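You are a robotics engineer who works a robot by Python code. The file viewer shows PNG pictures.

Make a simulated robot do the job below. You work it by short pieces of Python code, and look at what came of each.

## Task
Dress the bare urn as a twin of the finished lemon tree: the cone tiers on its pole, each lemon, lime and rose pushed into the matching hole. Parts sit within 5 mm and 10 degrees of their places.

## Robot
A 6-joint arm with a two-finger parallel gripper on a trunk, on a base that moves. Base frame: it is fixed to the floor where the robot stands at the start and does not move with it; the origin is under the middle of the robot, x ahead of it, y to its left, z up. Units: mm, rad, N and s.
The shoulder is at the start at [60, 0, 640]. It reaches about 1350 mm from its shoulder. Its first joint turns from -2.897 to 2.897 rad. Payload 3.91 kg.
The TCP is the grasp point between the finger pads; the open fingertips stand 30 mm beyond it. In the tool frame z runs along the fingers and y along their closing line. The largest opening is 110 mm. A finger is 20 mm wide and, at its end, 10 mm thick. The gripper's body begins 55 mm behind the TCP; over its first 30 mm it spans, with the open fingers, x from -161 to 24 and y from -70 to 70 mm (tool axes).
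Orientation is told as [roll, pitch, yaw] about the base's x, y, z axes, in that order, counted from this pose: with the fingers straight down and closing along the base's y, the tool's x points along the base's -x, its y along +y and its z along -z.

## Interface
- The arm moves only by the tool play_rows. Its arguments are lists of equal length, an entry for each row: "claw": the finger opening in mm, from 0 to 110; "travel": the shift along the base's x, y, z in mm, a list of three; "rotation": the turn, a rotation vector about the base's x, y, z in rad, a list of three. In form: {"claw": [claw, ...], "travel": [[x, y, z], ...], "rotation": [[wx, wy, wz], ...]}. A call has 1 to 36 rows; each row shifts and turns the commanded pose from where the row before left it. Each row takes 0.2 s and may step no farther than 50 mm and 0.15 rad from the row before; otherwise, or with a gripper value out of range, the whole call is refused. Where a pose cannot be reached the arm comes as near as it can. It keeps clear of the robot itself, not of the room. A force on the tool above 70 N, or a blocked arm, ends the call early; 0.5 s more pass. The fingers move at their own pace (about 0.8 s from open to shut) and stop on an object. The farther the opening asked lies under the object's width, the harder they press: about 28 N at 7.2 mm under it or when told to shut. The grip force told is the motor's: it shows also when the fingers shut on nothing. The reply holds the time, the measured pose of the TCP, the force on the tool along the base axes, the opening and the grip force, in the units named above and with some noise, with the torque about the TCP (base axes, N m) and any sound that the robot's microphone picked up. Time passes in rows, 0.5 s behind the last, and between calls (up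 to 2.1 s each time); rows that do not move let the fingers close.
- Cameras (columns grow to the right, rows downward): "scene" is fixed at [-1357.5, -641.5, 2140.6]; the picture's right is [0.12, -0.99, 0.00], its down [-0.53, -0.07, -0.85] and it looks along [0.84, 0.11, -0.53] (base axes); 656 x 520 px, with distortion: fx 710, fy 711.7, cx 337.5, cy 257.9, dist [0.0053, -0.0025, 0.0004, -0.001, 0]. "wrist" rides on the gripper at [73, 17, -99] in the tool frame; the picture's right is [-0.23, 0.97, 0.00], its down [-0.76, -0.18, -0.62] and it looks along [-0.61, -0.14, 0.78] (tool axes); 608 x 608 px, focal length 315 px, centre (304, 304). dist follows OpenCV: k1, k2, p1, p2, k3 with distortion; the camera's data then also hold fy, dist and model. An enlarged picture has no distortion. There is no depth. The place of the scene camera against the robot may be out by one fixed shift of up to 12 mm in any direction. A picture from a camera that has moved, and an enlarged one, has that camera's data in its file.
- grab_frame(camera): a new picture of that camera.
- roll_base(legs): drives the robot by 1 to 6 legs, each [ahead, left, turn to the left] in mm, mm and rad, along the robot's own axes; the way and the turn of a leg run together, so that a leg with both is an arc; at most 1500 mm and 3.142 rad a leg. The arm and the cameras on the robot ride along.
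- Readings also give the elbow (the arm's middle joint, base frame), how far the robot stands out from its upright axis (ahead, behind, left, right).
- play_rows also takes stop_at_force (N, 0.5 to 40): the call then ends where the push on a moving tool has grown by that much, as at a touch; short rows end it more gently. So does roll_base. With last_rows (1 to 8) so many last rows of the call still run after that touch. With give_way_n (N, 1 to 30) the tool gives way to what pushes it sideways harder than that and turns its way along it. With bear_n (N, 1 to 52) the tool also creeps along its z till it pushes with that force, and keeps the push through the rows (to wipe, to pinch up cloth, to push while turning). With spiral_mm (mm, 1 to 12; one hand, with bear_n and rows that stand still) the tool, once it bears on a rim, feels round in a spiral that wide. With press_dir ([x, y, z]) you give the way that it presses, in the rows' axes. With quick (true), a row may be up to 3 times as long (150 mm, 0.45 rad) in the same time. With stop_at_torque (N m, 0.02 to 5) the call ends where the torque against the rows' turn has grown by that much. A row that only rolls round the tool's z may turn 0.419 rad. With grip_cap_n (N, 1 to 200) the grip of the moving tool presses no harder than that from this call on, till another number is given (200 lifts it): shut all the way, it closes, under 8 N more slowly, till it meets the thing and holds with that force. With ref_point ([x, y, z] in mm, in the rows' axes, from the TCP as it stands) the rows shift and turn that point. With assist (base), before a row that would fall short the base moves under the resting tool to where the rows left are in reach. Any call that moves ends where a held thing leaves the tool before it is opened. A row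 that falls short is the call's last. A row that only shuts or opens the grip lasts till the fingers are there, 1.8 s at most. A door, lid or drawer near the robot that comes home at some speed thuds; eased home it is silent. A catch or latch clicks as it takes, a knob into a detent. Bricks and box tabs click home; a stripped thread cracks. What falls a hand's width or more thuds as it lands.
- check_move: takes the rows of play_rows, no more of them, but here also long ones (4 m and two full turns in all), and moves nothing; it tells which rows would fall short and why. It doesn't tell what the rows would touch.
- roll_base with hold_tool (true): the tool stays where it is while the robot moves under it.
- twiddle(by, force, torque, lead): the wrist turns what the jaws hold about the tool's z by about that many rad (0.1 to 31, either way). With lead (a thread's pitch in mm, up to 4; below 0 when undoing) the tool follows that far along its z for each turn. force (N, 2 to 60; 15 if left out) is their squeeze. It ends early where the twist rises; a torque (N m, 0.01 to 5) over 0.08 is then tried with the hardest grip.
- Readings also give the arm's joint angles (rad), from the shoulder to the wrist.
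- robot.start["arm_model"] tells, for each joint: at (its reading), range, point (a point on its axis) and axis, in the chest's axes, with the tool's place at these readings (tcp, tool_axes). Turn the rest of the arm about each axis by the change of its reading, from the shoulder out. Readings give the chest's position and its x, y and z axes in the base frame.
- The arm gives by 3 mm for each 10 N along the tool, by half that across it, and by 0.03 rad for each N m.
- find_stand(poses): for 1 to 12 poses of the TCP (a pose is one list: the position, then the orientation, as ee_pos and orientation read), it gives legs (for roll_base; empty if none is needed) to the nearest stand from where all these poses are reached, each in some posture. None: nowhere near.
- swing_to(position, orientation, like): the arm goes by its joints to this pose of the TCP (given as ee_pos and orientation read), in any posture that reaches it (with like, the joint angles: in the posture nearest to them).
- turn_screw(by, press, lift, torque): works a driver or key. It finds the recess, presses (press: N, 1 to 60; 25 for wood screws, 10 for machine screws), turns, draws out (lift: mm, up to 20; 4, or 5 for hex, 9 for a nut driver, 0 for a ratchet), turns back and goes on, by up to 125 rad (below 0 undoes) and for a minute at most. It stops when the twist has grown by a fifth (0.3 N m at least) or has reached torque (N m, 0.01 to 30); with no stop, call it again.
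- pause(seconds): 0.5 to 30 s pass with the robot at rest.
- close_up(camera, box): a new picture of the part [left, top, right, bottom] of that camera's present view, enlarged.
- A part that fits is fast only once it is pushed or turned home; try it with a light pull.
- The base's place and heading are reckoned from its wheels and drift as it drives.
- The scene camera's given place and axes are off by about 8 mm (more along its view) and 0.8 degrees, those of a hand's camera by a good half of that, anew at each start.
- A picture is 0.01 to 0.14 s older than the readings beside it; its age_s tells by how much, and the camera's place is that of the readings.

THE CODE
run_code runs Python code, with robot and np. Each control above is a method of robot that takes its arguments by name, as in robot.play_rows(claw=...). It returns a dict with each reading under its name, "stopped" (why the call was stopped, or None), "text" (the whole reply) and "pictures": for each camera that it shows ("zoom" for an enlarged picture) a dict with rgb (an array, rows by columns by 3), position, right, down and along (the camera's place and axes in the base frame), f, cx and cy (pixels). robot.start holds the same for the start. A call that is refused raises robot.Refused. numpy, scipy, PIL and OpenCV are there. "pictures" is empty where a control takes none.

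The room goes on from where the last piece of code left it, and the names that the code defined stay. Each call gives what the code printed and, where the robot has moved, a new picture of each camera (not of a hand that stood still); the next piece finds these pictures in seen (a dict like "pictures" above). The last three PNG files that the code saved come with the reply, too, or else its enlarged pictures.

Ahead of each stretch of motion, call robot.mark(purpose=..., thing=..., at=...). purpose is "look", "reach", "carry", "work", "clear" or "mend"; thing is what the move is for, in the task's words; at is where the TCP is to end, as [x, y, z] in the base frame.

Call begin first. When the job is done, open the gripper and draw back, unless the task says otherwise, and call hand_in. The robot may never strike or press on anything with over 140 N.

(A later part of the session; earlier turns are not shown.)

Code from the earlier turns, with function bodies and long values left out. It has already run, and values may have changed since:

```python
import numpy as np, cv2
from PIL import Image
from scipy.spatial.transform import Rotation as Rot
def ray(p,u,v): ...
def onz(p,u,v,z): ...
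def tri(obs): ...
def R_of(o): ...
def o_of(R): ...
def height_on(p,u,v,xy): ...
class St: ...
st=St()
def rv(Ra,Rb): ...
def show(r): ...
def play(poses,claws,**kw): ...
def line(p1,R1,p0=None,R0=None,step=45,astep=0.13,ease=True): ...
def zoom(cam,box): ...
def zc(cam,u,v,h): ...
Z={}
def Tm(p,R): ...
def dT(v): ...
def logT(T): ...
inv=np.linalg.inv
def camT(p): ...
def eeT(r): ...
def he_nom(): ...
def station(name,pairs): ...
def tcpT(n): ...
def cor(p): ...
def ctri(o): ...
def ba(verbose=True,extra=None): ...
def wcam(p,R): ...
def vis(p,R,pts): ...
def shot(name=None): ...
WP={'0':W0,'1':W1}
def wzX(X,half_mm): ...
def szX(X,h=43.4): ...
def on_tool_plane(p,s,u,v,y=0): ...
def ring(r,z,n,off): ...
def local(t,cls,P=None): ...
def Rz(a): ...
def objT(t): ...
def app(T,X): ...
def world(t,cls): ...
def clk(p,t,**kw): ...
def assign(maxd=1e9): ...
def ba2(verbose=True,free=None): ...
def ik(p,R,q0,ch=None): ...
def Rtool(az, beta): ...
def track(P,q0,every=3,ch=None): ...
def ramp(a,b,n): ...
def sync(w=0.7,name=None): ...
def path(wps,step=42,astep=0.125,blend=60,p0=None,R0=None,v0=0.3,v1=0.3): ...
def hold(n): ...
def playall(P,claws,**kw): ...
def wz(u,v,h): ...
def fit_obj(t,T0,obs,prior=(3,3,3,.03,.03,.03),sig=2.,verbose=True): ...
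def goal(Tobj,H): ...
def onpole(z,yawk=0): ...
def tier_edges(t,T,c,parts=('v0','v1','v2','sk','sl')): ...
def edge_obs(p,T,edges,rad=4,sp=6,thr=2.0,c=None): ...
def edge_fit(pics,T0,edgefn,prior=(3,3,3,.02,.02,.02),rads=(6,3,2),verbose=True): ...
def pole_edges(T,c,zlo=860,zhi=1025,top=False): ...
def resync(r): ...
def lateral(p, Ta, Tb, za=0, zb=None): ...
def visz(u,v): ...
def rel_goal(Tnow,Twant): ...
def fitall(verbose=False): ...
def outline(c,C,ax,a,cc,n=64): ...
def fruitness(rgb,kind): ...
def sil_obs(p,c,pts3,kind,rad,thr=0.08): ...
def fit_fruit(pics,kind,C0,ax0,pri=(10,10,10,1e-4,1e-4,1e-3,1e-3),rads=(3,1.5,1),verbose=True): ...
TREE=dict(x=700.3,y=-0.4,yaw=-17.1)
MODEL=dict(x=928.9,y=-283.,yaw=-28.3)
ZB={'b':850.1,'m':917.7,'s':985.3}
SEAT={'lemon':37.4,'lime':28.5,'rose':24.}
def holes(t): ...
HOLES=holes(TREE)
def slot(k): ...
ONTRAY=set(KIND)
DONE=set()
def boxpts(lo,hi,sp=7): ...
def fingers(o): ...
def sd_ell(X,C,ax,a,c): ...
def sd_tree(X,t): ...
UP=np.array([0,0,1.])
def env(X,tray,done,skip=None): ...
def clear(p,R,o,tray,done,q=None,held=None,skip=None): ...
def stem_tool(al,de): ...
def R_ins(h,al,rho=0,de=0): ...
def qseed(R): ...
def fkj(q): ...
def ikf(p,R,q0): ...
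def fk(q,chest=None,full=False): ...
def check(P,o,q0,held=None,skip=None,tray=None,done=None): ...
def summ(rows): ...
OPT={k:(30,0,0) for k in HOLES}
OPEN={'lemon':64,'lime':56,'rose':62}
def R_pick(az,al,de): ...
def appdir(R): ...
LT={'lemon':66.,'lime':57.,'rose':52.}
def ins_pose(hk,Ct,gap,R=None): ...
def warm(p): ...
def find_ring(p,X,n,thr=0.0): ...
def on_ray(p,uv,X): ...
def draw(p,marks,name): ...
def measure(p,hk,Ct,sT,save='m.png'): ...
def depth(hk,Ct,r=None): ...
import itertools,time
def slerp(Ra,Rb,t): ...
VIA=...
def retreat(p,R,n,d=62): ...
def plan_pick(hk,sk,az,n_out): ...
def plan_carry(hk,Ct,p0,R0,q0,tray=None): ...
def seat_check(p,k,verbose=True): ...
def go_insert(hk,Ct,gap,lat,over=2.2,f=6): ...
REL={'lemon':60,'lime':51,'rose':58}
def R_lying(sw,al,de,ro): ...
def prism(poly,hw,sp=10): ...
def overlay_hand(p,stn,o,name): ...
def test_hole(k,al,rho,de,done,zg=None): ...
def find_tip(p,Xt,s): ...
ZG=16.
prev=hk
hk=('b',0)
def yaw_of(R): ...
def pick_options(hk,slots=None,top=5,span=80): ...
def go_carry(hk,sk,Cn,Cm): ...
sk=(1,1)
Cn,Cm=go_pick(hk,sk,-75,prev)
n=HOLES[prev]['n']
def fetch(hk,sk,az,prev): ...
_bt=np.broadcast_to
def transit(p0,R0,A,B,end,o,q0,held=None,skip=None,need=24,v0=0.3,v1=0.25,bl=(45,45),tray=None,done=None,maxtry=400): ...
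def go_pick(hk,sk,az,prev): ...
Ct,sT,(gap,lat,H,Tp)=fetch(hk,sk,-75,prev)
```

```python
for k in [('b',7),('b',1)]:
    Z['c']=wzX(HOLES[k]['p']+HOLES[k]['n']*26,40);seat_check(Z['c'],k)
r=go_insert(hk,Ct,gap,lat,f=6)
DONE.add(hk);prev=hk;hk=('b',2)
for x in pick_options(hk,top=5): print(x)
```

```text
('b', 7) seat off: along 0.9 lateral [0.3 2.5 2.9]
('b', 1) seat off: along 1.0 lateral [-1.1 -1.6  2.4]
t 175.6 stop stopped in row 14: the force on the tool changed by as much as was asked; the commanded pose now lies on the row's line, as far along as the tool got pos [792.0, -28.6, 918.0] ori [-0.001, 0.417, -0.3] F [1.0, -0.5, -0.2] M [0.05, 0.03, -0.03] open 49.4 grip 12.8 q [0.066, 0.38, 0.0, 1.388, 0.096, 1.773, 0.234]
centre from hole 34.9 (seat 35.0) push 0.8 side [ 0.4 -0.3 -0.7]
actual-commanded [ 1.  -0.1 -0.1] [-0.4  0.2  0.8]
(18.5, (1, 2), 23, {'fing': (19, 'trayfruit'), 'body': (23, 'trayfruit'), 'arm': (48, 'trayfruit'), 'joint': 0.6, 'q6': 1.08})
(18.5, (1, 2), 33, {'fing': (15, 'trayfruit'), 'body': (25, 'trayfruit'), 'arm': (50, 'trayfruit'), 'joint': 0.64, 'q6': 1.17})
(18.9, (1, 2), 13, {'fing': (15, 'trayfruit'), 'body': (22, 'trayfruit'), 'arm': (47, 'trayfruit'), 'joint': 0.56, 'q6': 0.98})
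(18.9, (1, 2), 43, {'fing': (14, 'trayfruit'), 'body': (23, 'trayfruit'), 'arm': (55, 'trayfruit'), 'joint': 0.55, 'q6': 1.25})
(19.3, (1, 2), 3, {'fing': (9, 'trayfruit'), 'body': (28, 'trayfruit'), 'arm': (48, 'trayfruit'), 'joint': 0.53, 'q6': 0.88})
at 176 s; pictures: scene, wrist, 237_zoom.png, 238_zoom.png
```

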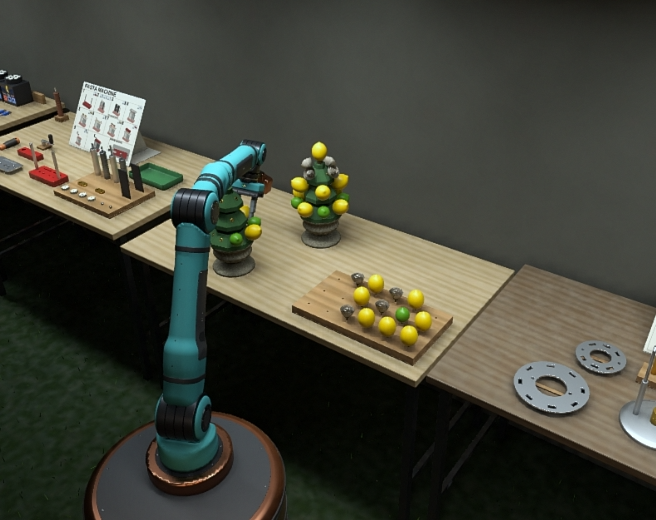

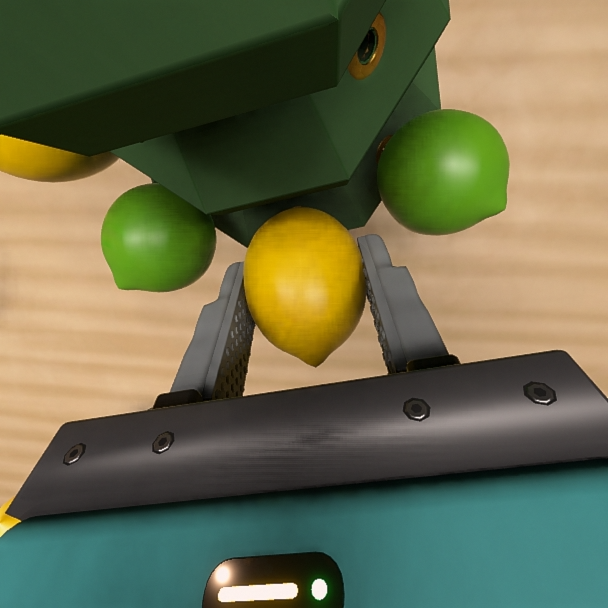

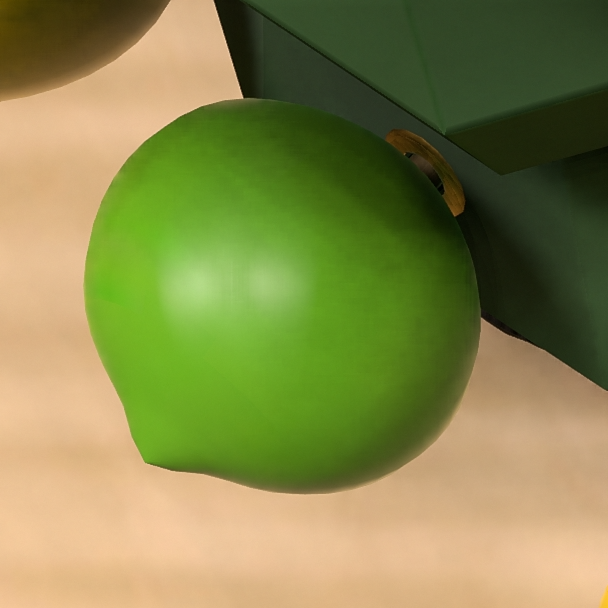

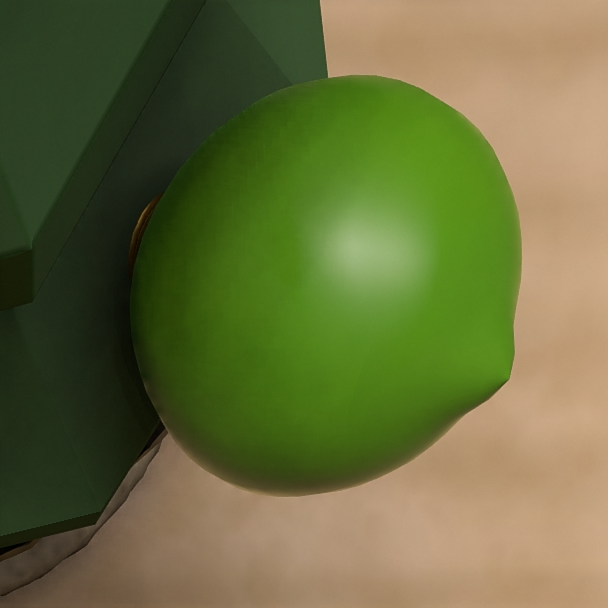

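```python
def along_axis(p,uv,h):
    o,d=ray(cor(p),*uv);A=np.stack([d,-h['n']],1);t=np.linalg.lstsq(A,h['p']-o,rcond=None)[0];return round(float(t[1]),1),round(float(np.linalg.norm(o+d*t[0]-h['p']-h['n']*t[1])),1),round(float(np.degrees(np.arccos(abs(d@h['n'])))))
print('b1',along_axis(Z['c'],(509,379),HOLES['b',1]))
Z['c1']=wzX(HOLES['b',7]['p']+HOLES['b',7]['n']*30,35)
# model pose from its tier edges in several views
def model_edges(T,c):
    E=[]
    for t in 'bms':
        D=Tm([0,0,ZB[t]],np.eye(3));E+=[(app(D,a),app(D,b)) for a,b in tier_edges(t,T@D,c,('v0','v1','sk'))]
    return E
TM=edge_fit([Z['w12_model'],Z['w13_model'],Z['s_model'],Z['w_model'],Z['w2_model']],Tm([MODEL['x'],MODEL['y'],0],Rz(np.radians(MODEL['yaw']))),model_edges,prior=(3,3,.5,1e-5,1e-5,.02),rads=(8,4,2))
MODEL.update(x=TM[0,3],y=TM[1,3],yaw=np.degrees(np.arctan2(TM[1,0],TM[0,0])));MH=holes(MODEL)
for k,p,uv in [(('b',5),Z['w12_model'],(254,368)),(('b',5),Z['w13_model'],(276,264)),(('m',5),Z['w12_model'],(313,519)),(('m',5),Z['w13_model'],(347,456)),(('b',3),Z['s_model'],(198,287)),(('b',7),Z['s_model'],(459,260)),(('m',7),Z['s_model'],(453,175)),(('m',3),Z['s_model'],(200,198)),(('b',2),Z['w_model'],(489,300)),(('b',6),Z['w_model'],(106,248)),(('b',1),Z['w3_fL'],(495,298)),(('m',1),Z['w3_fL'],(536,520)),(('t',0),Z['s_model'],(324.5,23))]:
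    print('model',k,MH[k]['kind'],along_axis(p,uv,MH[k]))
```

```text
b1 (56.0, 0.3, 68)
n 846 med px 0.76 pos [924.56, -282.29, 0.87] rpy [0.0, 0.0, -28.39]
model ('b', 5) lime (55.5, 0.3, 82)
model ('b', 5) lime (55.6, 0.6, 89)
model ('m', 5) lemon (72.4, 0.9, 86)
model ('m', 5) lemon (73.1, 1.2, 86)
model ('b', 3) lime (52.7, 3.0, 70)
model ('b', 7) lime (57.2, 0.5, 82)
model ('m', 7) lemon (73.5, 0.7, 83)
model ('m', 3) lemon (70.5, 0.3, 71)
model ('b', 2) lemon (74.0, 2.1, 76)
model ('b', 6) lemon (72.6, 1.4, 78)
model ('b', 1) lime (57.7, 1.1, 80)
model ('m', 1) lemon (74.4, 1.0, 84)
model ('t', 0) lemon (73.9, 1.4, 66)
at 176 s; pictures: 242_zoom.png
```

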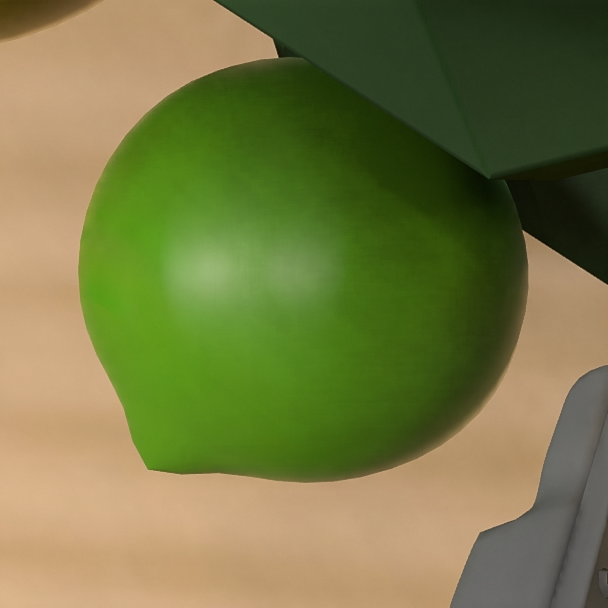

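```python
print('b7',along_axis(Z['c1'],(148,469),HOLES['b',7]))
sk=(1,2);Ct,sT,(gap,lat,H,Tp)=fetch(hk,sk,26,prev)
```

```text
b7 (54.8, 0.9, 86)
to tray: margin 3.0 via [array([ 640., -200., 1030.])] {'fing': (3, 'fruit'), 'body': (24, 'trayfruit'), 'arm': (36, 'tree'), 'held': (999, ''), 'joint': 0.11, 'dq': 0.15, 'q6': 1.1, 'n': 22} [3, 6, 25, 32, 31, 28, 43, 61, 74, 97, 125, 155, 158, 137, 108, 83, 66, 52, 28, 8, 6, 6]
t 181.9 stop None pos [467.2, -486.7, 825.0] ori [-0.002, -0.519, 0.454] F [0.1, -0.8, 0.2] M [0.01, -0.02, -0.02] open 64.1 grip 0.1 q [1.037, 0.11, 0.0, 1.955, 0.586, 1.107, -1.772]
slot in tool [ 0.1  2.6 15.8]
lemon [ 471.9 -480.8  810.2] ax [0.0, -0.0, 1.0] a 26.39 c 32.83 n [37] med 0.56
seen in tool [ 1.   3.3 16.2]
Traceback (most recent call last):
  File "code87", line 3, in <module>
    sk=(1,2);Ct,sT,(gap,lat,H,Tp)=fetch(hk,sk,26,prev)
                                  ~~~~~^^^^^^^^^^^^^^^
  File "code83", line 21, in fetch
    assert abs(Cm[1])<2.8 and abs(Cm[0])<4 and abs(Cm[2]-ZG)<4
           ^^^^^^^^^^^^^^^^^^^^^^^^^^^^^^^^^^^^^^^^^^^^^^^^^^^
AssertionError
at 182 s; pictures: scene, wrist, g.png
```

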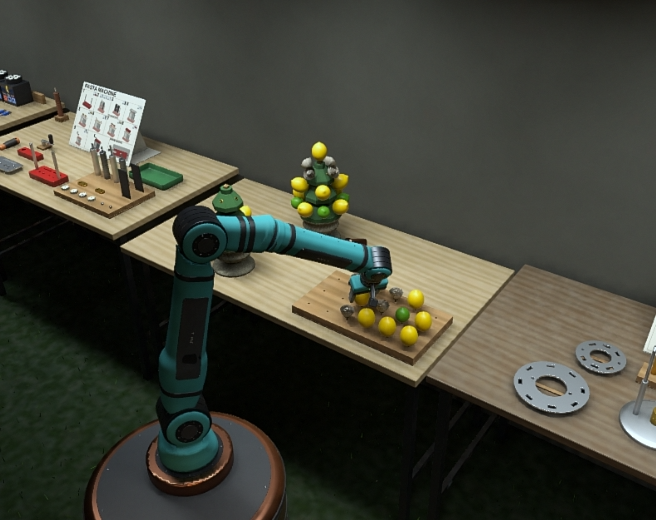

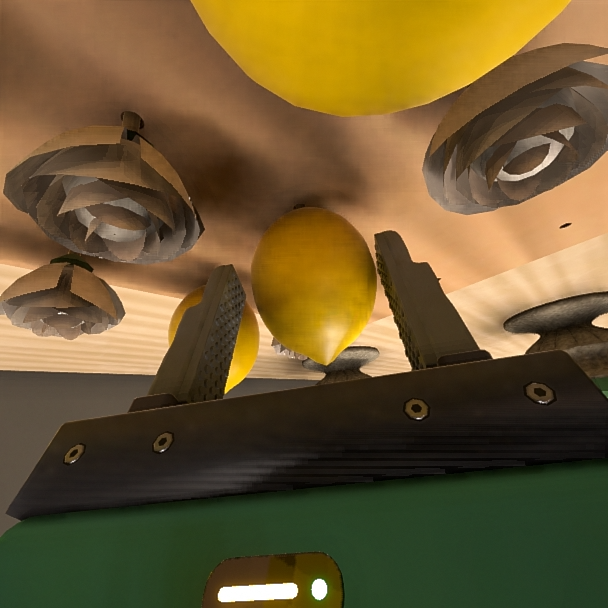

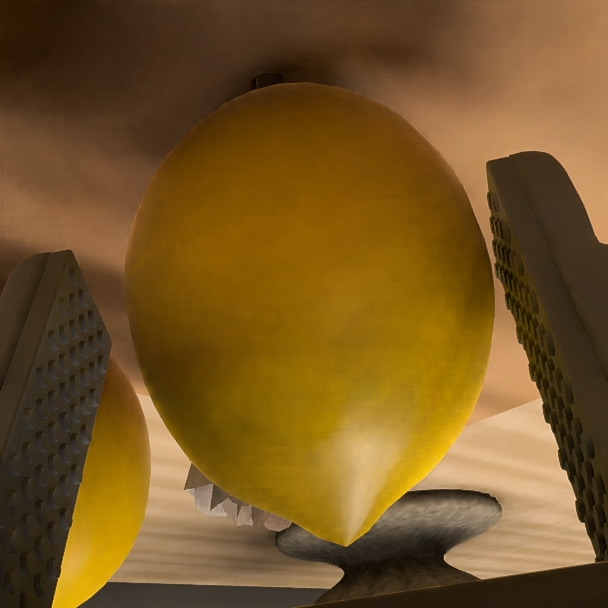

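```python
def fetch(hk,sk,az,prev):
    global Cn,Cm
    Cn,Cm=go_pick(hk,sk,az,prev);Image.fromarray(Z['g']['rgb']).save('g.png')
    assert abs(Cm[1])<4 and abs(Cm[0])<4.5 and abs(Cm[2]-ZG)<4
    sync(0.5)
    return go_carry(hk,sk,Cn,Cm)
Z['rose_a']=wz(105,190,105)
Cn=app(inv(tcpT(st.stn)),slot(sk));Cm=np.array([1.,3.3,16.2]);sync(0.5)
Ct,sT,(gap,lat,H,Tp)=go_carry(hk,sk,Cn,Cm)
Image.fromarray(Z['rose_a']['rgb']).save('r.png')
```

```text
actual-commanded [ 1.3 -2.2 -0.1] [-3.3  4.   1.3]
to tree: margin 18.0 via [array([ 570.,  100., 1030.])] {'fing': (34, 'fruit'), 'body': (42, 'tree'), 'arm': (94, 'tree'), 'held': (3, 'tree'), 'joint': 0.33, 'dq': 0.11, 'q6': 1.2, 'n': 23}
t 183.8 stop None pos [466.1, -483.3, 824.4] ori [-0.002, -0.524, 0.454] F [0.9, -2.3, -0.4] M [-0.14, -0.07, 0.01] open 48.3 grip 12.4 q [1.037, 0.105, 0.0, 1.962, 0.593, 1.105, -1.775]
t 190.9 stop None pos [739.4, 124.1, 939.9] ori [-0.003, 0.433, 1.272] F [-0.6, 0.9, -1.0] M [0.01, 0.0, 0.01] open 47.7 grip 13.9 q [-0.286, 0.239, 0.0, 1.553, -0.36, 1.593, -0.949]
actual-cmd [ 1.  -0.6 -1.1]
ring [297.1 237. ] 48 rad 6.44 hole shift [-0.   0.3 -0.1] | tip [296.7 327.1] tip shift (tool) [-0.8  0.2 -0.2] | gap 8.5 lateral [ 1.4  0.4 -1.1] axis err 0.2 deg
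at 191 s; pictures: scene, wrist, m.png, r.png
```

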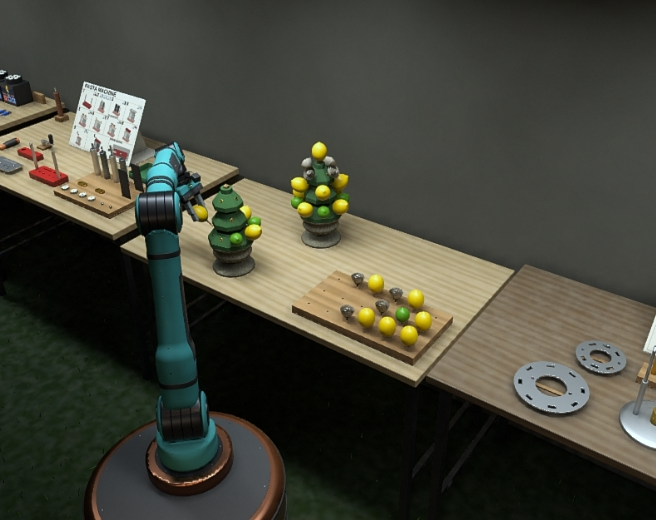

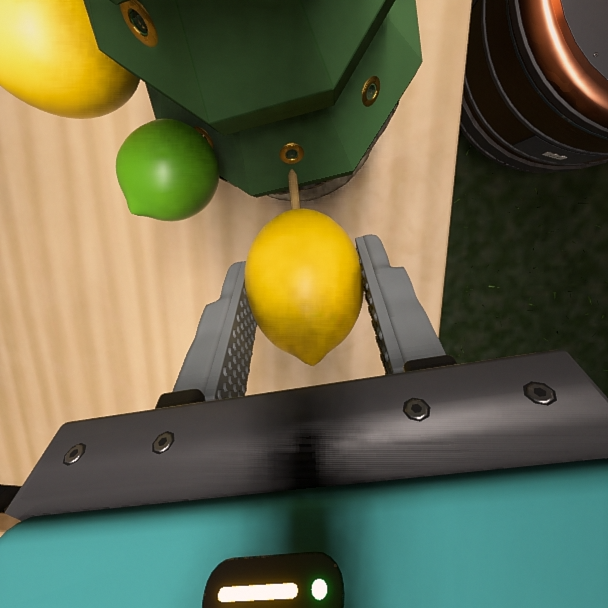

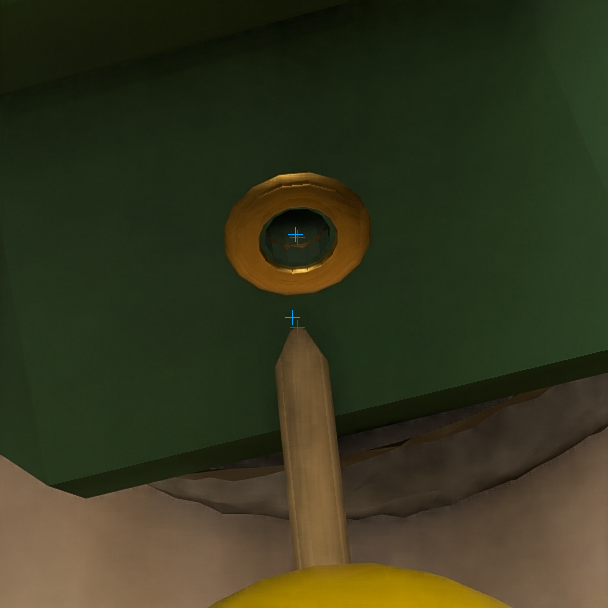

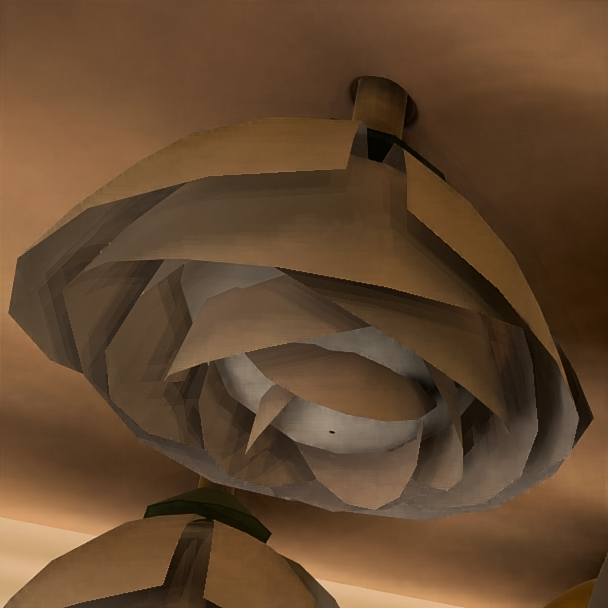

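```python
r=go_insert(hk,Ct,gap,lat*0.85,f=6)
DONE.add(hk);prev=hk;hk=('b',3)
for x in pick_options(hk,top=6): print(x)
for x in pick_options(('b',4),top=4): print(x)
```

```text
t 194.3 stop stopped in row 14: the force on the tool changed by as much as was asked; the commanded pose now lies on the row's line, as far along as the tool got pos [728.8, 93.3, 920.0] ori [-0.001, 0.431, 1.271] F [-1.3, 1.6, -0.5] M [0.07, 0.01, -0.02] open 47.4 grip 12.4 q [-0.248, 0.215, 0.0, 1.621, -0.368, 1.539, -0.969]
centre from hole 36.4 (seat 35.0) push 0.7 side [-1.5  1.1 -0.9]
actual-commanded [ 0.6  0.5 -0.1] [-1.5  0.7  1.1]
(29.2, (1, 4), 68, {'fing': (13, 'trayfruit'), 'body': (13, 'trayfruit'), 'arm': (32, 'trayfruit'), 'joint': 0.26, 'q6': 1.54})
(30.3, (1, 4), 78, {'fing': (11, 'trayfruit'), 'body': (12, 'trayfruit'), 'arm': (34, 'trayfruit'), 'joint': 0.2, 'q6': 1.6})
(30.6, (1, 4), 58, {'fing': (14, 'trayfruit'), 'body': (13, 'trayfruit'), 'arm': (32, 'trayfruit'), 'joint': 0.33, 'q6': 1.48})
(34.0, (1, 4), 48, {'fing': (11, 'trayfruit'), 'body': (12, 'trayfruit'), 'arm': (33, 'trayfruit'), 'joint': 0.41, 'q6': 1.4})
(35.9, (1, 4), 88, {'fing': (10, 'trayfruit'), 'body': (9, 'trayfruit'), 'arm': (36, 'trayfruit'), 'joint': 0.15, 'q6': 1.64})
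(39.4, (1, 4), 38, {'fing': (10, 'trayfruit'), 'body': (10, 'trayfruit'), 'arm': (35, 'trayfruit'), 'joint': 0.49, 'q6': 1.32})
(18.3, (2, 2), 93, {'fing': (24, 'tray'), 'body': (36, 'trayfruit'), 'arm': (69, 'trayfruit'), 'joint': 0.17, 'q6': 1.62})
(18.7, (2, 2), 83, {'fing': (24, 'tray'), 'body': (19, 'trayfruit'), 'arm': (66, 'trayfruit'), 'joint': 0.23, 'q6': 1.57})
(21.7, (0, 3), 83, {'fing': (14, 'trayfruit'), 'body': (17, 'trayfruit'), 'arm': (42, 'trayfruit'), 'joint': 0.23, 'q6': 1.56})
(23.2, (0, 4), 83, {'fing': (14, 'trayfruit'), 'body': (17, 'trayfruit'), 'arm': (42, 'trayfruit'), 'joint': 0.19, 'q6': 1.6})
at 194 s; pictures: scene, wrist
```

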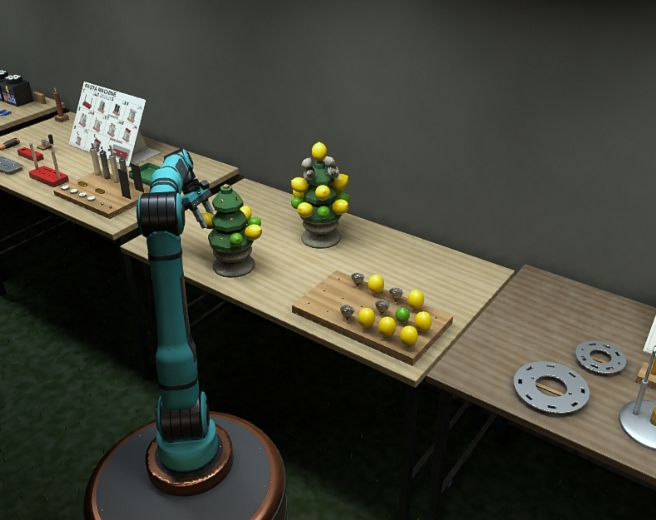

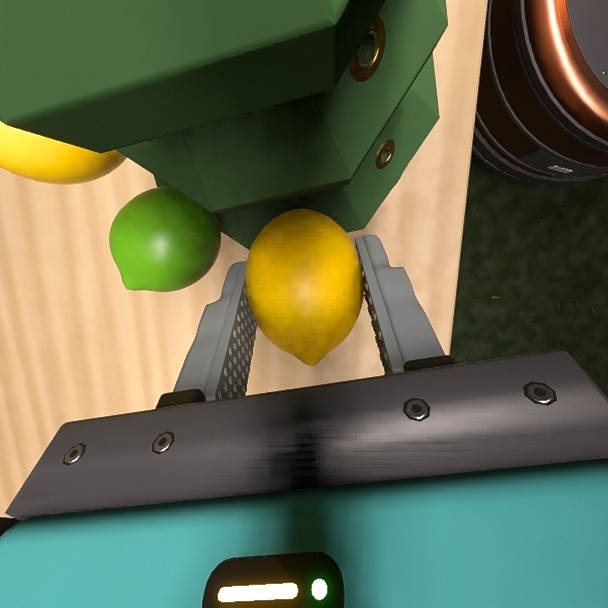

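```python
sk=(1,4);Ct,sT,(gap,lat,H,Tp)=fetch(hk,sk,66,prev)
```

```text
to tray: margin 3.0 via [array([570., 100., 960.])] {'fing': (3, 'fruit'), 'body': (13, 'trayfruit'), 'arm': (32, 'trayfruit'), 'held': (999, ''), 'joint': 0.34, 'dq': 0.11, 'q6': 1.33, 'n': 29} [3, 7, 26, 20, 27, 31, 34, 41, 33, 29, 44, 75, 108, 134, 144, 138, 136, 127, 101, 83, 76, 56, 51, 58, 52, 33, 9, 6, 6]
t 202.3 stop None pos [400.0, -620.1, 815.3] ori [0.0, -0.522, 1.149] F [0.3, -0.5, 0.3] M [-0.02, -0.01, 0.01] open 55.9 grip 0.0 q [1.176, 0.356, 0.0, 1.635, 0.374, 1.525, -2.416]
slot in tool [ 0.5  1.2 14.4]
lime [ 402.7 -614.2  802.6] ax [0.0, -0.0, 1.0] a 22.30 c 23.66 n [10] med 0.47
seen in tool [ 1.5 -0.  15.1]
actual-commanded [ 1.6  0.7 -1.1] [-2.1 -0.6 -2. ]
to tree: margin 6.0 via [array([ 500., -100.,  960.])] {'fing': (24, 'fruit'), 'body': (48, 'tree'), 'arm': (86, 'tree'), 'held': (3, 'tree'), 'joint': 0.32, 'dq': 0.12, 'q6': 1.24, 'n': 24}
t 204.2 stop None pos [399.8, -620.2, 815.4] ori [0.001, -0.524, 1.15] F [-1.3, 0.0, 0.9] M [0.03, 0.04, 0.0] open 43.7 grip 8.0 q [1.176, 0.356, 0.0, 1.634, 0.374, 1.527, -2.416]
t 211.4 stop None pos [641.2, 112.1, 936.6] ori [0.002, 0.435, 2.063] F [-0.9, 0.5, -1.8] M [-0.03, 0.03, -0.01] open 43.9 grip 8.4 q [-0.337, -0.024, 0.0, 1.88, -0.457, 1.246, -1.587]
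actual-cmd [0.2 1.9 1. ]
ring [298.3 241.1] 48 rad 6.40 hole shift [-0.5  0.6 -0.2] | tip [267.8 342. ] tip shift (tool) [ 0.  -2.2 -0.2] | gap 10.6 lateral [3.3 1.4 0.4] axis err 0.2 deg
at 211 s; pictures: scene, wrist, g.png, m.png
```

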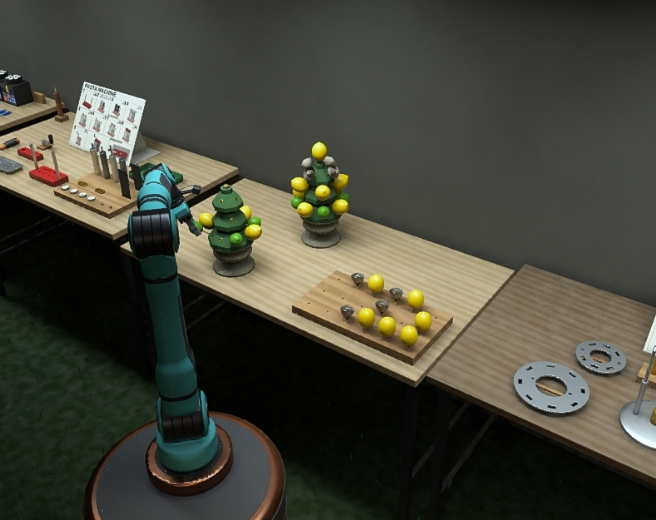

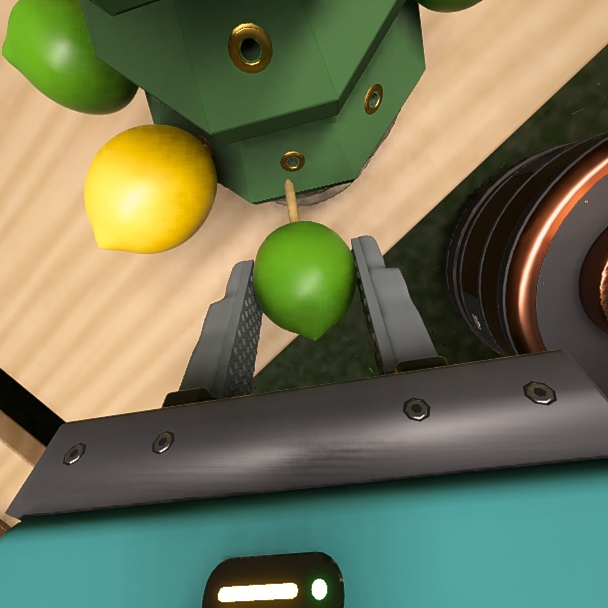

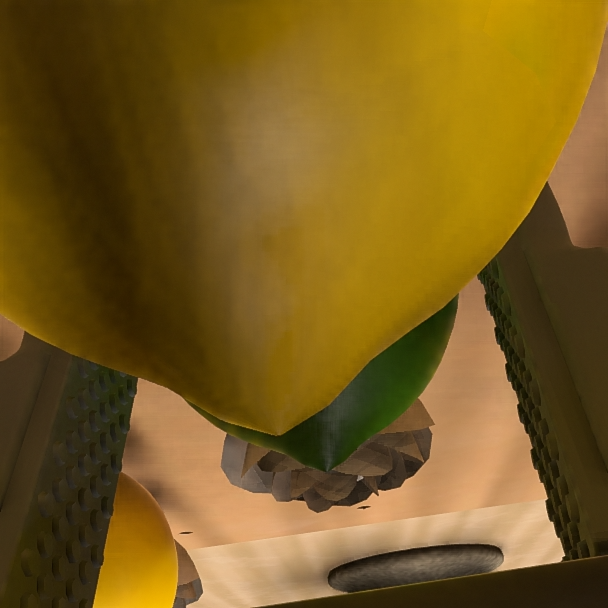

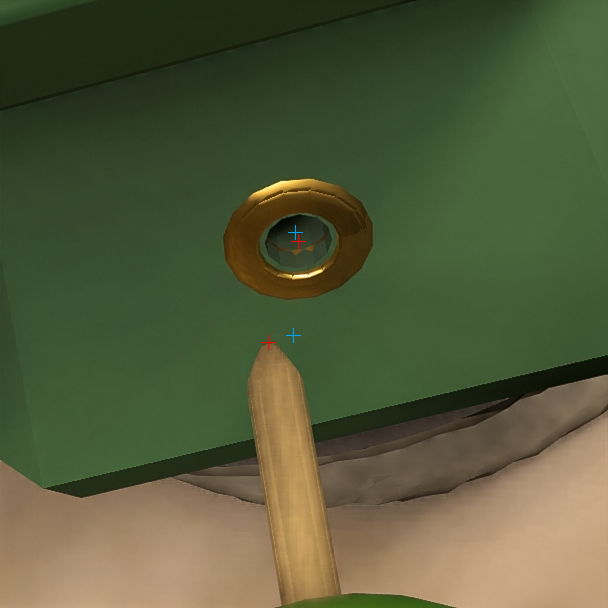

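```python
def go_insert(hk,Ct,gap,lat,over=2.2,f=6,Tp=None):
    h=HOLES[hk];n=h['n'];kind=h['kind'];trav=gap+LT[kind]-SEAT[kind];b=st.p-lat;R=st.R
    if Tp is not None:
        T=tcpT(st.stn);s=Tp-app(T,Ct);s/=np.linalg.norm(s);w=np.cross(s,-n)
        if np.linalg.norm(w)>0.014:
            D=Rot.from_rotvec(w*0.85).as_matrix();arm=T[:3,3]-Tp;b=b+D@arm-arm;R=D@R;print('turned by %.1f deg'%np.degrees(np.linalg.norm(w)*0.85))
    robot.mark(purpose='work',thing=kind,at=(b-n*trav).tolist())
    ds=[1.5]+list(np.linspace(1.5,trav-3.5,10)[1:])+list(np.linspace(trav-3.5,trav+over,6)[1:])
    r=play([(b-n*d,R) for d in ds],[0]*len(ds),stop_at_force=f);show(r);shot()
    F=np.array(r['ft_force']);st.depth=depth(hk,Ct);print('centre from hole %.1f (seat %.1f) push %.1f'%(st.depth,SEAT[kind],F@n),'side',F-(F@n)*n)
    if r['stopped']: sync(0.6)
    return r
r=go_insert(hk,Ct,gap,lat*0.9,f=5,Tp=Tp)
DONE.add(hk);prev=hk;hk=('b',4)
for x in pick_options(hk,top=5): print(x)
```

```text
turned by 2.0 deg
t 214.7 stop stopped in row 14: the force on the tool changed by as much as was asked; the commanded pose now lies on the row's line, as far along as the tool got pos [656.2, 83.8, 912.9] ori [0.028, 0.436, 2.044] F [-1.0, 0.6, -0.6] M [0.01, 0.03, -0.03] open 43.8 grip 8.3 q [-0.283, 0.005, 0.0, 1.892, -0.464, 1.222, -1.597]
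centre from hole 29.8 (seat 28.0) push 0.5 side [-0.8  0.3 -0.9]
actual-commanded [ 0.3 -1.   0.4] [-0.7 -1.   0.4]
(18.6, (2, 2), 93, {'fing': (24, 'tray'), 'body': (36, 'trayfruit'), 'arm': (69, 'trayfruit'), 'joint': 0.17, 'q6': 1.62})
(20.0, (2, 2), 83, {'fing': (24, 'tray'), 'body': (19, 'trayfruit'), 'arm': (66, 'trayfruit'), 'joint': 0.23, 'q6': 1.57})
(22.9, (0, 3), 83, {'fing': (14, 'trayfruit'), 'body': (17, 'trayfruit'), 'arm': (42, 'trayfruit'), 'joint': 0.23, 'q6': 1.56})
(23.2, (2, 2), 103, {'fing': (17, 'trayfruit'), 'body': (40, 'trayfruit'), 'arm': (73, 'trayfruit'), 'joint': 0.12, 'q6': 1.67})
(23.5, (0, 3), 93, {'fing': (17, 'trayfruit'), 'body': (16, 'trayfruit'), 'arm': (45, 'trayfruit'), 'joint': 0.19, 'q6': 1.59})
at 215 s; pictures: scene, wrist
```

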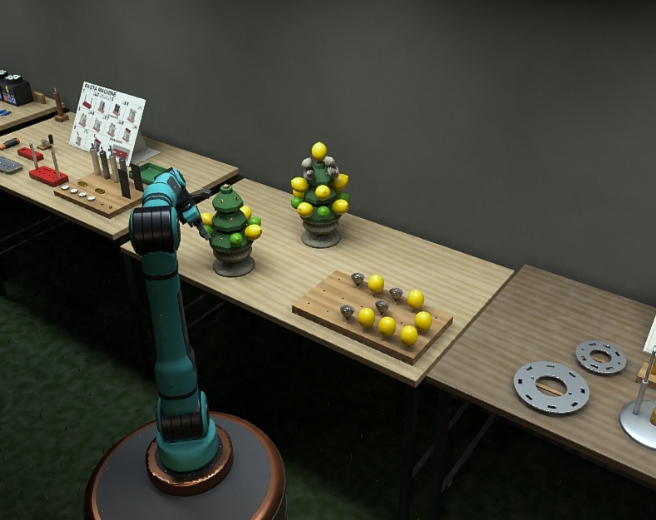

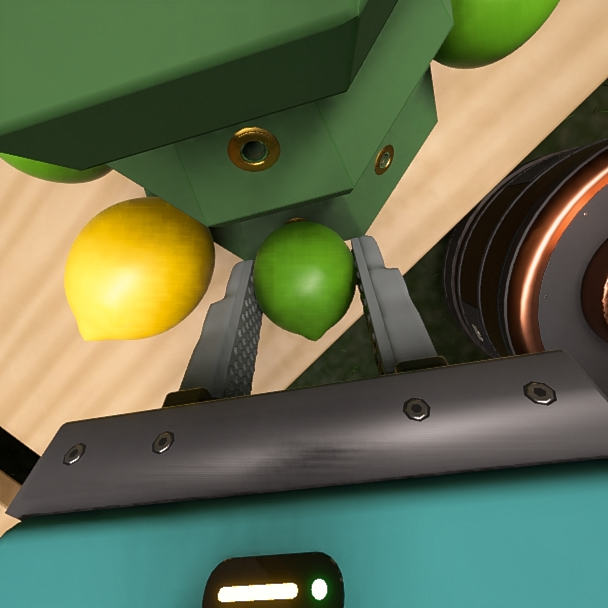

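```python
print('b2 tip',along_axis(WP[st.stn],(85,339.5),HOLES['b',2]))
sk=(2,2);Ct,sT,(gap,lat,H,Tp)=fetch(hk,sk,93,prev)
```

```text
b2 tip (71.6, 0.2, 87)
to tray: margin 2.0 via [array([ 500., -100.,  960.])] {'fing': (2, 'fruit'), 'body': (27, 'tree'), 'arm': (57, 'trayfruit'), 'held': (999, ''), 'joint': 0.25, 'dq': 0.11, 'q6': 1.23, 'n': 24} [2, 7, 30, 29, 28, 28, 32, 35, 53, 79, 108, 126, 146, 143, 140, 118, 96, 83, 65, 53, 28, 8, 6, 6]
t 221.5 stop None pos [548.5, -528.4, 825.1] ori [0.0, -0.528, 1.618] F [-0.4, -0.6, -0.4] M [0.0, -0.01, 0.04] open 63.9 grip 0.0 q [0.909, 0.398, 0.0, 1.557, 0.295, 1.625, -2.578]
slot in tool [ 0.1  0.2 16.1]
lemon [ 547.5 -522.   810.3] ax [-0.0, 0.0, 1.0] a 26.74 c 32.54 n [43] med 0.54
seen in tool [ 0.9  0.4 16.4]
actual-commanded [0.2 0.  0.1] [ 4.2 -0.3 -5.6]
to tree: margin 7.696959365652614 via [] {'fing': (34, 'fruit'), 'body': (64, 'tree'), 'arm': (94, 'tree'), 'held': (3, 'tree'), 'joint': 0.21, 'dq': 0.11, 'q6': 0.92, 'n': 19}
t 223.1 stop None pos [548.4, -528.2, 825.2] ori [-0.004, -0.529, 1.62] F [0.4, -0.1, 0.1] M [-0.01, 0.03, -0.02] open 50.2 grip 12.9 q [0.911, 0.398, 0.0, 1.557, 0.298, 1.627, -2.581]
t 229.1 stop None pos [574.4, 39.5, 942.2] ori [-0.007, 0.432, 2.838] F [-0.8, 0.6, -1.6] M [-0.01, 0.02, -0.02] open 50.2 grip 12.4 q [-0.147, -0.257, 0.0, 2.087, -0.222, 0.927, -2.594]
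actual-cmd [-0.6  1.   0.5]
ring [292.7 248.9] 48 rad 6.32 hole shift [-0.9  0.7 -0.2] | tip [286.7 314.8] tip shift (tool) [ 1.2 -0.6  0.3] | gap 8.5 lateral [1.  0.8 1. ] axis err 0.3 deg
at 229 s; pictures: scene, wrist, g.png, m.png
```

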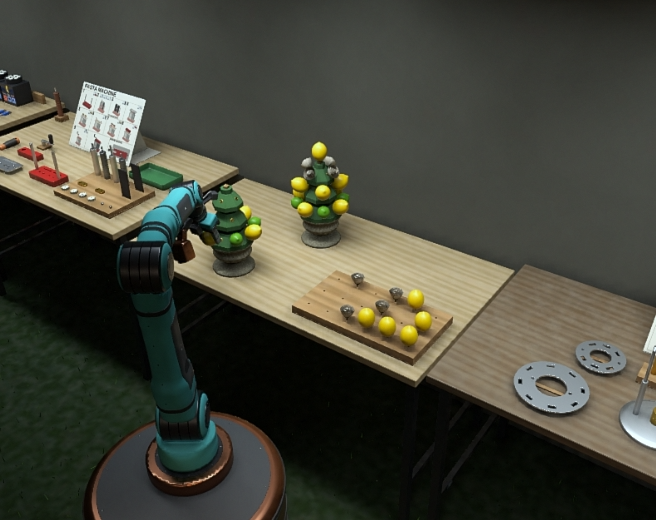

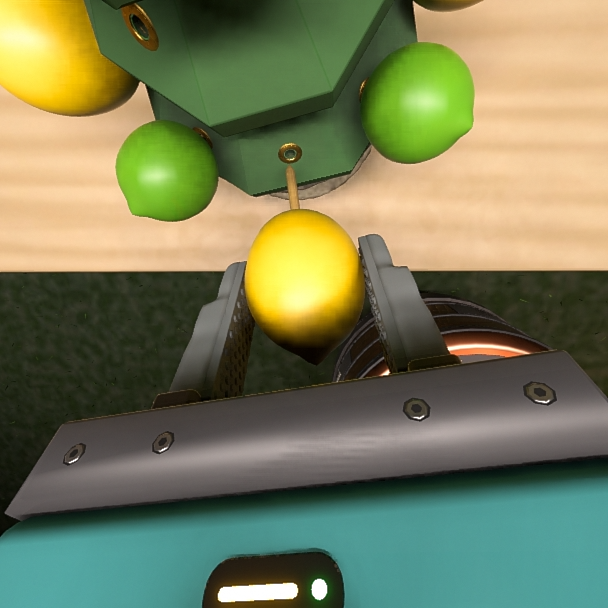

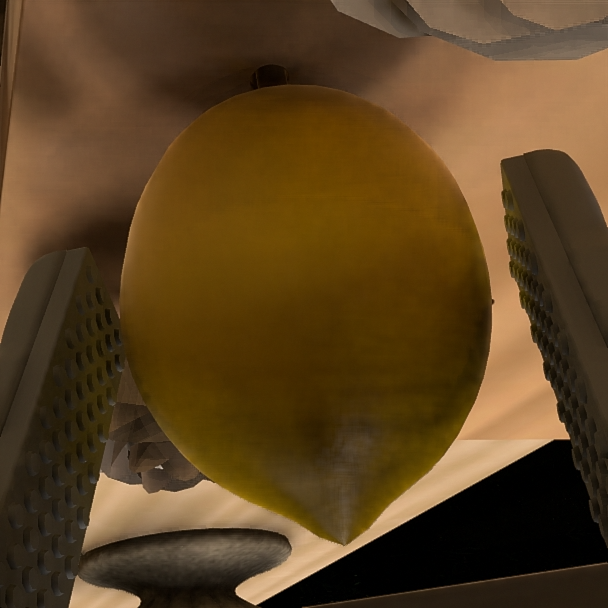

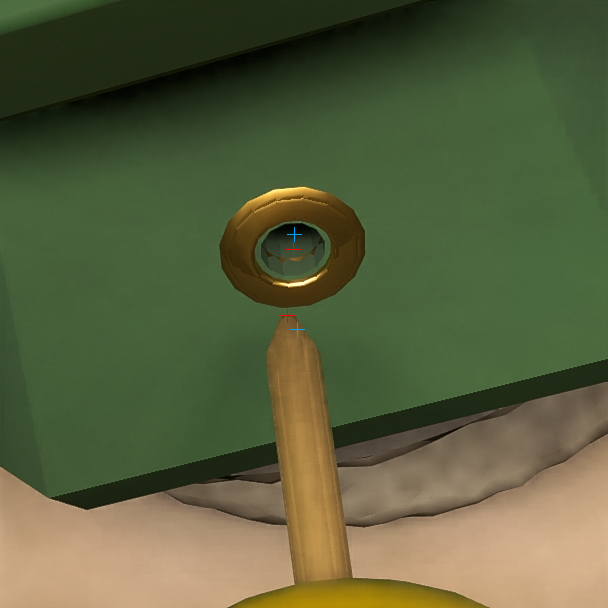

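```python
print('b3 tip',along_axis(WP[st.stn],(132,215),HOLES['b',3]),'b5 tip',along_axis(WP[st.stn],(471,129),HOLES['b',5]))
r=go_insert(hk,Ct,gap,lat*0.9,f=6,Tp=Tp)
DONE.add(hk);prev=hk;hk=('m',3)
print(test_hole(hk,*OPT[hk],DONE))
for x in pick_options(hk,top=5): print(x)
```

```text
b3 tip (57.4, 2.0, 76) b5 tip (56.7, 1.9, 67)
turned by 0.7 deg
t 232.7 stop stopped in row 15: the force on the tool changed by as much as was asked; the commanded pose now lies on the row's line, as far along as the tool got pos [604.9, 29.6, 920.1] ori [0.003, 0.432, 2.843] F [-1.5, -0.2, 0.6] M [-0.02, -0.02, 0.02] open 49.8 grip 11.7 q [-0.119, -0.197, 0.0, 2.079, -0.229, 0.874, -2.609]
centre from hole 37.2 (seat 35.0) push 1.5 side [-0.3 -0.6 -0.2]
actual-commanded [-0.1 -0.2 -0.4] [-0.1 -0.8 -0.1]
([(20, 'tree'), (49, 'tree'), (73, 'tree')], 0.61, [-0.32, -0.04, 1.72, -0.43, 1.4, -1.68])
(24.0, (0, 4), 78, {'fing': (24, 'tray'), 'body': (18, 'trayfruit'), 'arm': (41, 'trayfruit'), 'joint': 0.21, 'q6': 1.58})
(24.3, (2, 4), 78, {'fing': (24, 'tray'), 'body': (31, 'trayfruit'), 'arm': (79, 'trayfruit'), 'joint': 0.15, 'q6': 1.65})
(25.2, (0, 3), 88, {'fing': (15, 'trayfruit'), 'body': (16, 'trayfruit'), 'arm': (43, 'trayfruit'), 'joint': 0.21, 'q6': 1.58})
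(25.4, (0, 4), 68, {'fing': (24, 'tray'), 'body': (19, 'trayfruit'), 'arm': (39, 'trayfruit'), 'joint': 0.26, 'q6': 1.53})
(25.7, (2, 4), 68, {'fing': (24, 'tray'), 'body': (25, 'trayfruit'), 'arm': (71, 'trayfruit'), 'joint': 0.22, 'q6': 1.59})
at 233 s; pictures: scene, wrist
```

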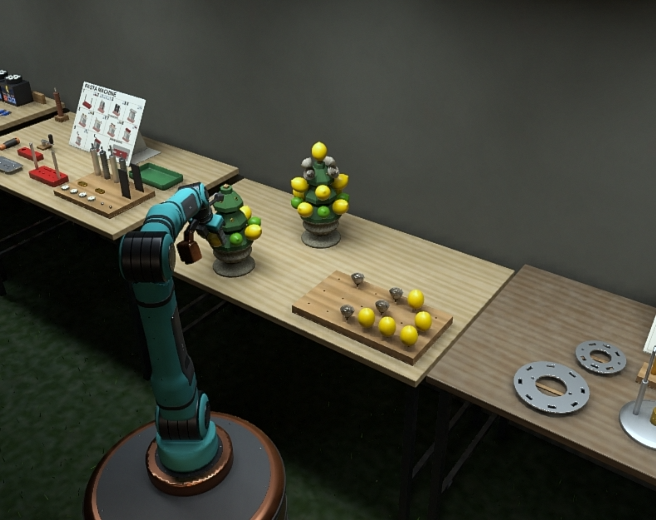

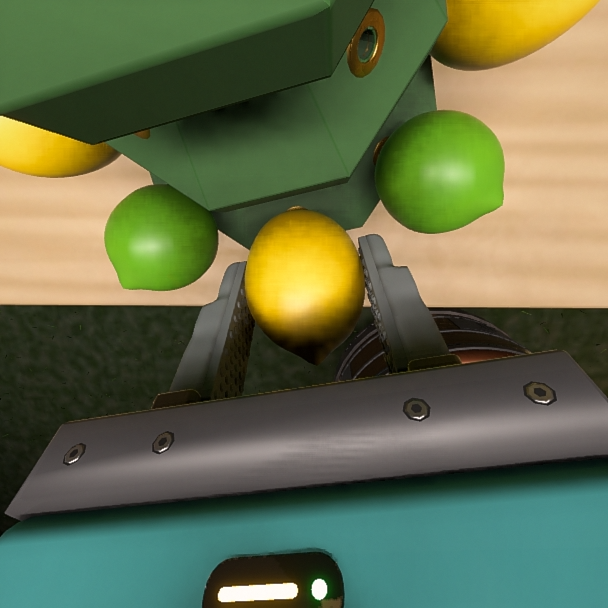

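```python
sk=(2,4);Ct,sT,(gap,lat,H,Tp)=fetch(hk,sk,75,prev)
```

```text
to tray: margin 3.0 via [] {'fing': (3, 'fruit'), 'body': (29, 'trayfruit'), 'arm': (57, 'trayfruit'), 'held': (999, ''), 'joint': 0.17, 'dq': 0.11, 'q6': 0.89, 'n': 24} [3, 7, 27, 31, 43, 48, 67, 91, 115, 143, 152, 145, 123, 109, 104, 94, 82, 82, 68, 54, 29, 8, 6, 6]
t 239.4 stop None pos [474.9, -662.2, 823.0] ori [0.005, -0.532, 1.303] F [0.3, -0.2, 0.5] M [0.01, -0.03, 0.02] open 63.9 grip 0.1 q [1.1, 0.489, 0.0, 1.419, 0.346, 1.639, -2.452]
slot in tool [-1.4  1.1 15. ]
lemon [ 475.7 -654.5  809.6] ax [0.0, -0.0, 1.0] a 26.82 c 32.51 n [38] med 0.46
seen in tool [ 0.2  1.7 15.7]
actual-commanded [ 0.9 -1.1 -1.6] [ 8.7  2.1 -3.8]
to tree: margin 0.0 via [array([ 570., -100., 1030.])] {'fing': (17, 'tree'), 'body': (56, 'tree'), 'arm': (103, 'tree'), 'held': (4, 'tree'), 'joint': 0.22, 'dq': 0.1, 'q6': 1.35, 'n': 24}
t 240.9 stop None pos [473.3, -661.2, 824.9] ori [0.003, -0.532, 1.306] F [1.3, 0.7, 2.9] M [0.0, -0.04, -0.01] open 50.5 grip 12.5 q [1.101, 0.485, 0.0, 1.422, 0.347, 1.637, -2.457]
t 247.8 stop None pos [647.5, 98.6, 1009.3] ori [-0.001, 0.436, 2.058] F [0.2, -0.5, -1.0] M [0.01, -0.02, 0.0] open 50.2 grip 12.8 q [-0.311, -0.038, 0.0, 1.763, -0.438, 1.354, -1.665]
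actual-cmd [-0.9  0.1  0.6]
ring [302.8 234.1] 41 rad 6.40 hole shift [-0.7 -0.2 -0.1] | tip [287.9 310.5] tip shift (tool) [ 0.9 -1.9  0. ] | gap 9.2 lateral [2.1 0.4 0.9] axis err 0.1 deg
at 248 s; pictures: scene, wrist, g.png, m.png
```

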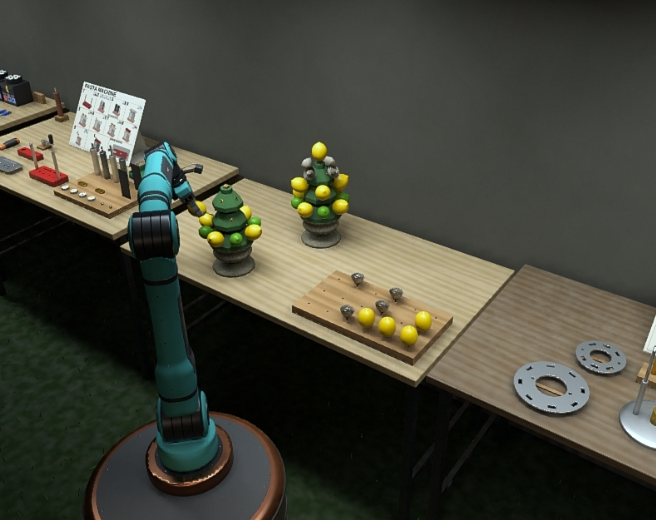

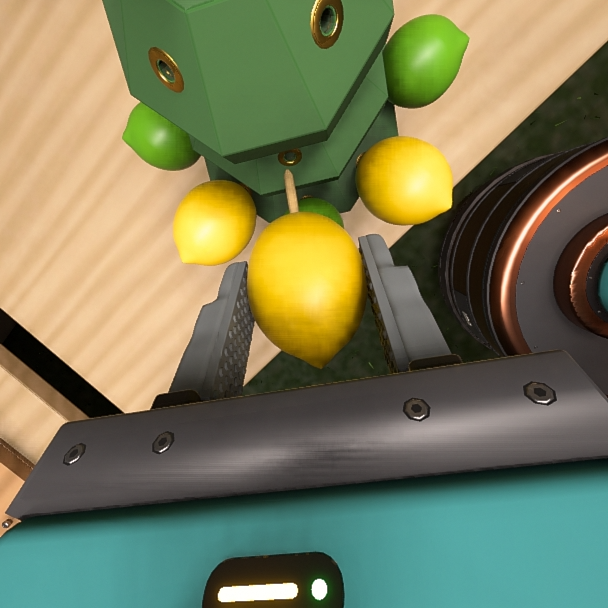

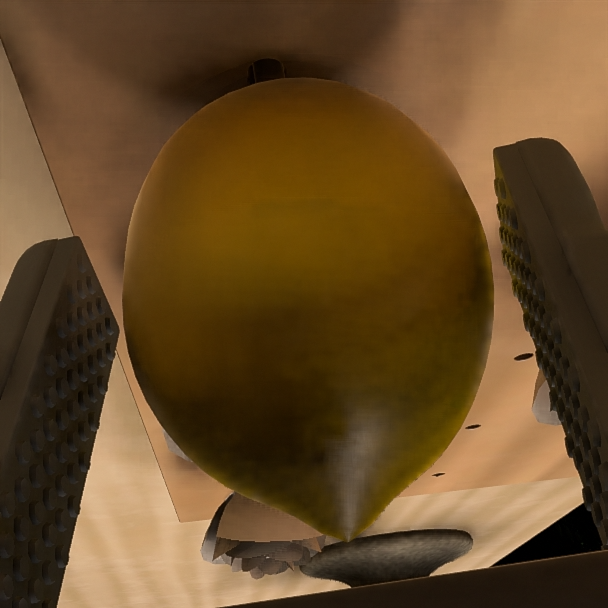

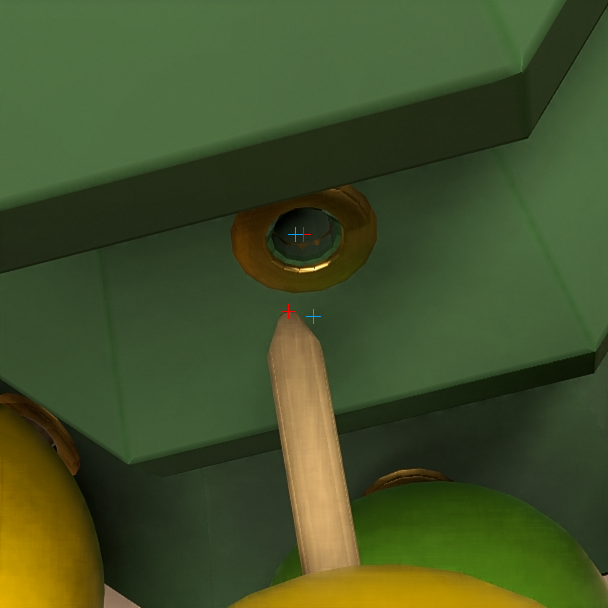

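```python
print('b4 tip',along_axis(WP[st.stn],(450,208),HOLES['b',4]),'b5',along_axis(WP[st.stn],(468.5,39),HOLES['b',5]),'b1',along_axis(WP[st.stn],(122.5,137),HOLES['b',1]))
r=go_insert(hk,Ct,gap,lat*0.9,f=6,Tp=Tp)
DONE.add(hk);prev=hk;hk=('m',1)
for o in [(37,0,0),(33,0,0),(32,12,0),(32,-12,0),(34,15,0)]: print(o,test_hole(hk,*o,DONE))
```

```text
b4 tip (74.0, 1.8, 70) b5 (55.9, 0.7, 79) b1 (54.8, 0.2, 85)
turned by 1.6 deg
t 251.1 stop None pos [663.5, 70.9, 985.8] ori [0.019, 0.427, 2.045] F [-0.6, 2.6, 0.5] M [0.03, -0.03, 0.02] open 50.2 grip 12.7 q [-0.255, -0.014, 0.0, 1.777, -0.435, 1.321, -1.689]
centre from hole 36.1 (seat 35.0) push 2.4 side [ 0.3  0.9 -0.9]
(37, 0, 0) ([(19, 'tree'), (42, 'tree'), (61, 'tree')], 0.13, [-0.1, 0.36, 1.19, -0.12, 1.88, -0.41])
(33, 0, 0) ([(20, 'tree'), (47, 'tree'), (68, 'tree')], 0.06, [-0.11, 0.39, 1.16, -0.15, 1.94, -0.41])
(32, 12, 0) ([(14, 'tree'), (47, 'tree'), (71, 'tree')], -0.01, [-0.08, 0.43, 1.12, -0.06, 2.02, -0.58])
(32, -12, 0) ([(14, 'tree'), (47, 'tree'), (71, 'tree')], 0.09, [-0.14, 0.38, 1.18, -0.25, 1.92, -0.23])
(34, 15, 0) ([(13, 'tree'), (45, 'tree'), (68, 'tree')], 0.0, [-0.07, 0.42, 1.13, -0.02, 2.0, -0.62])
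at 251 s; pictures: scene, wrist
```

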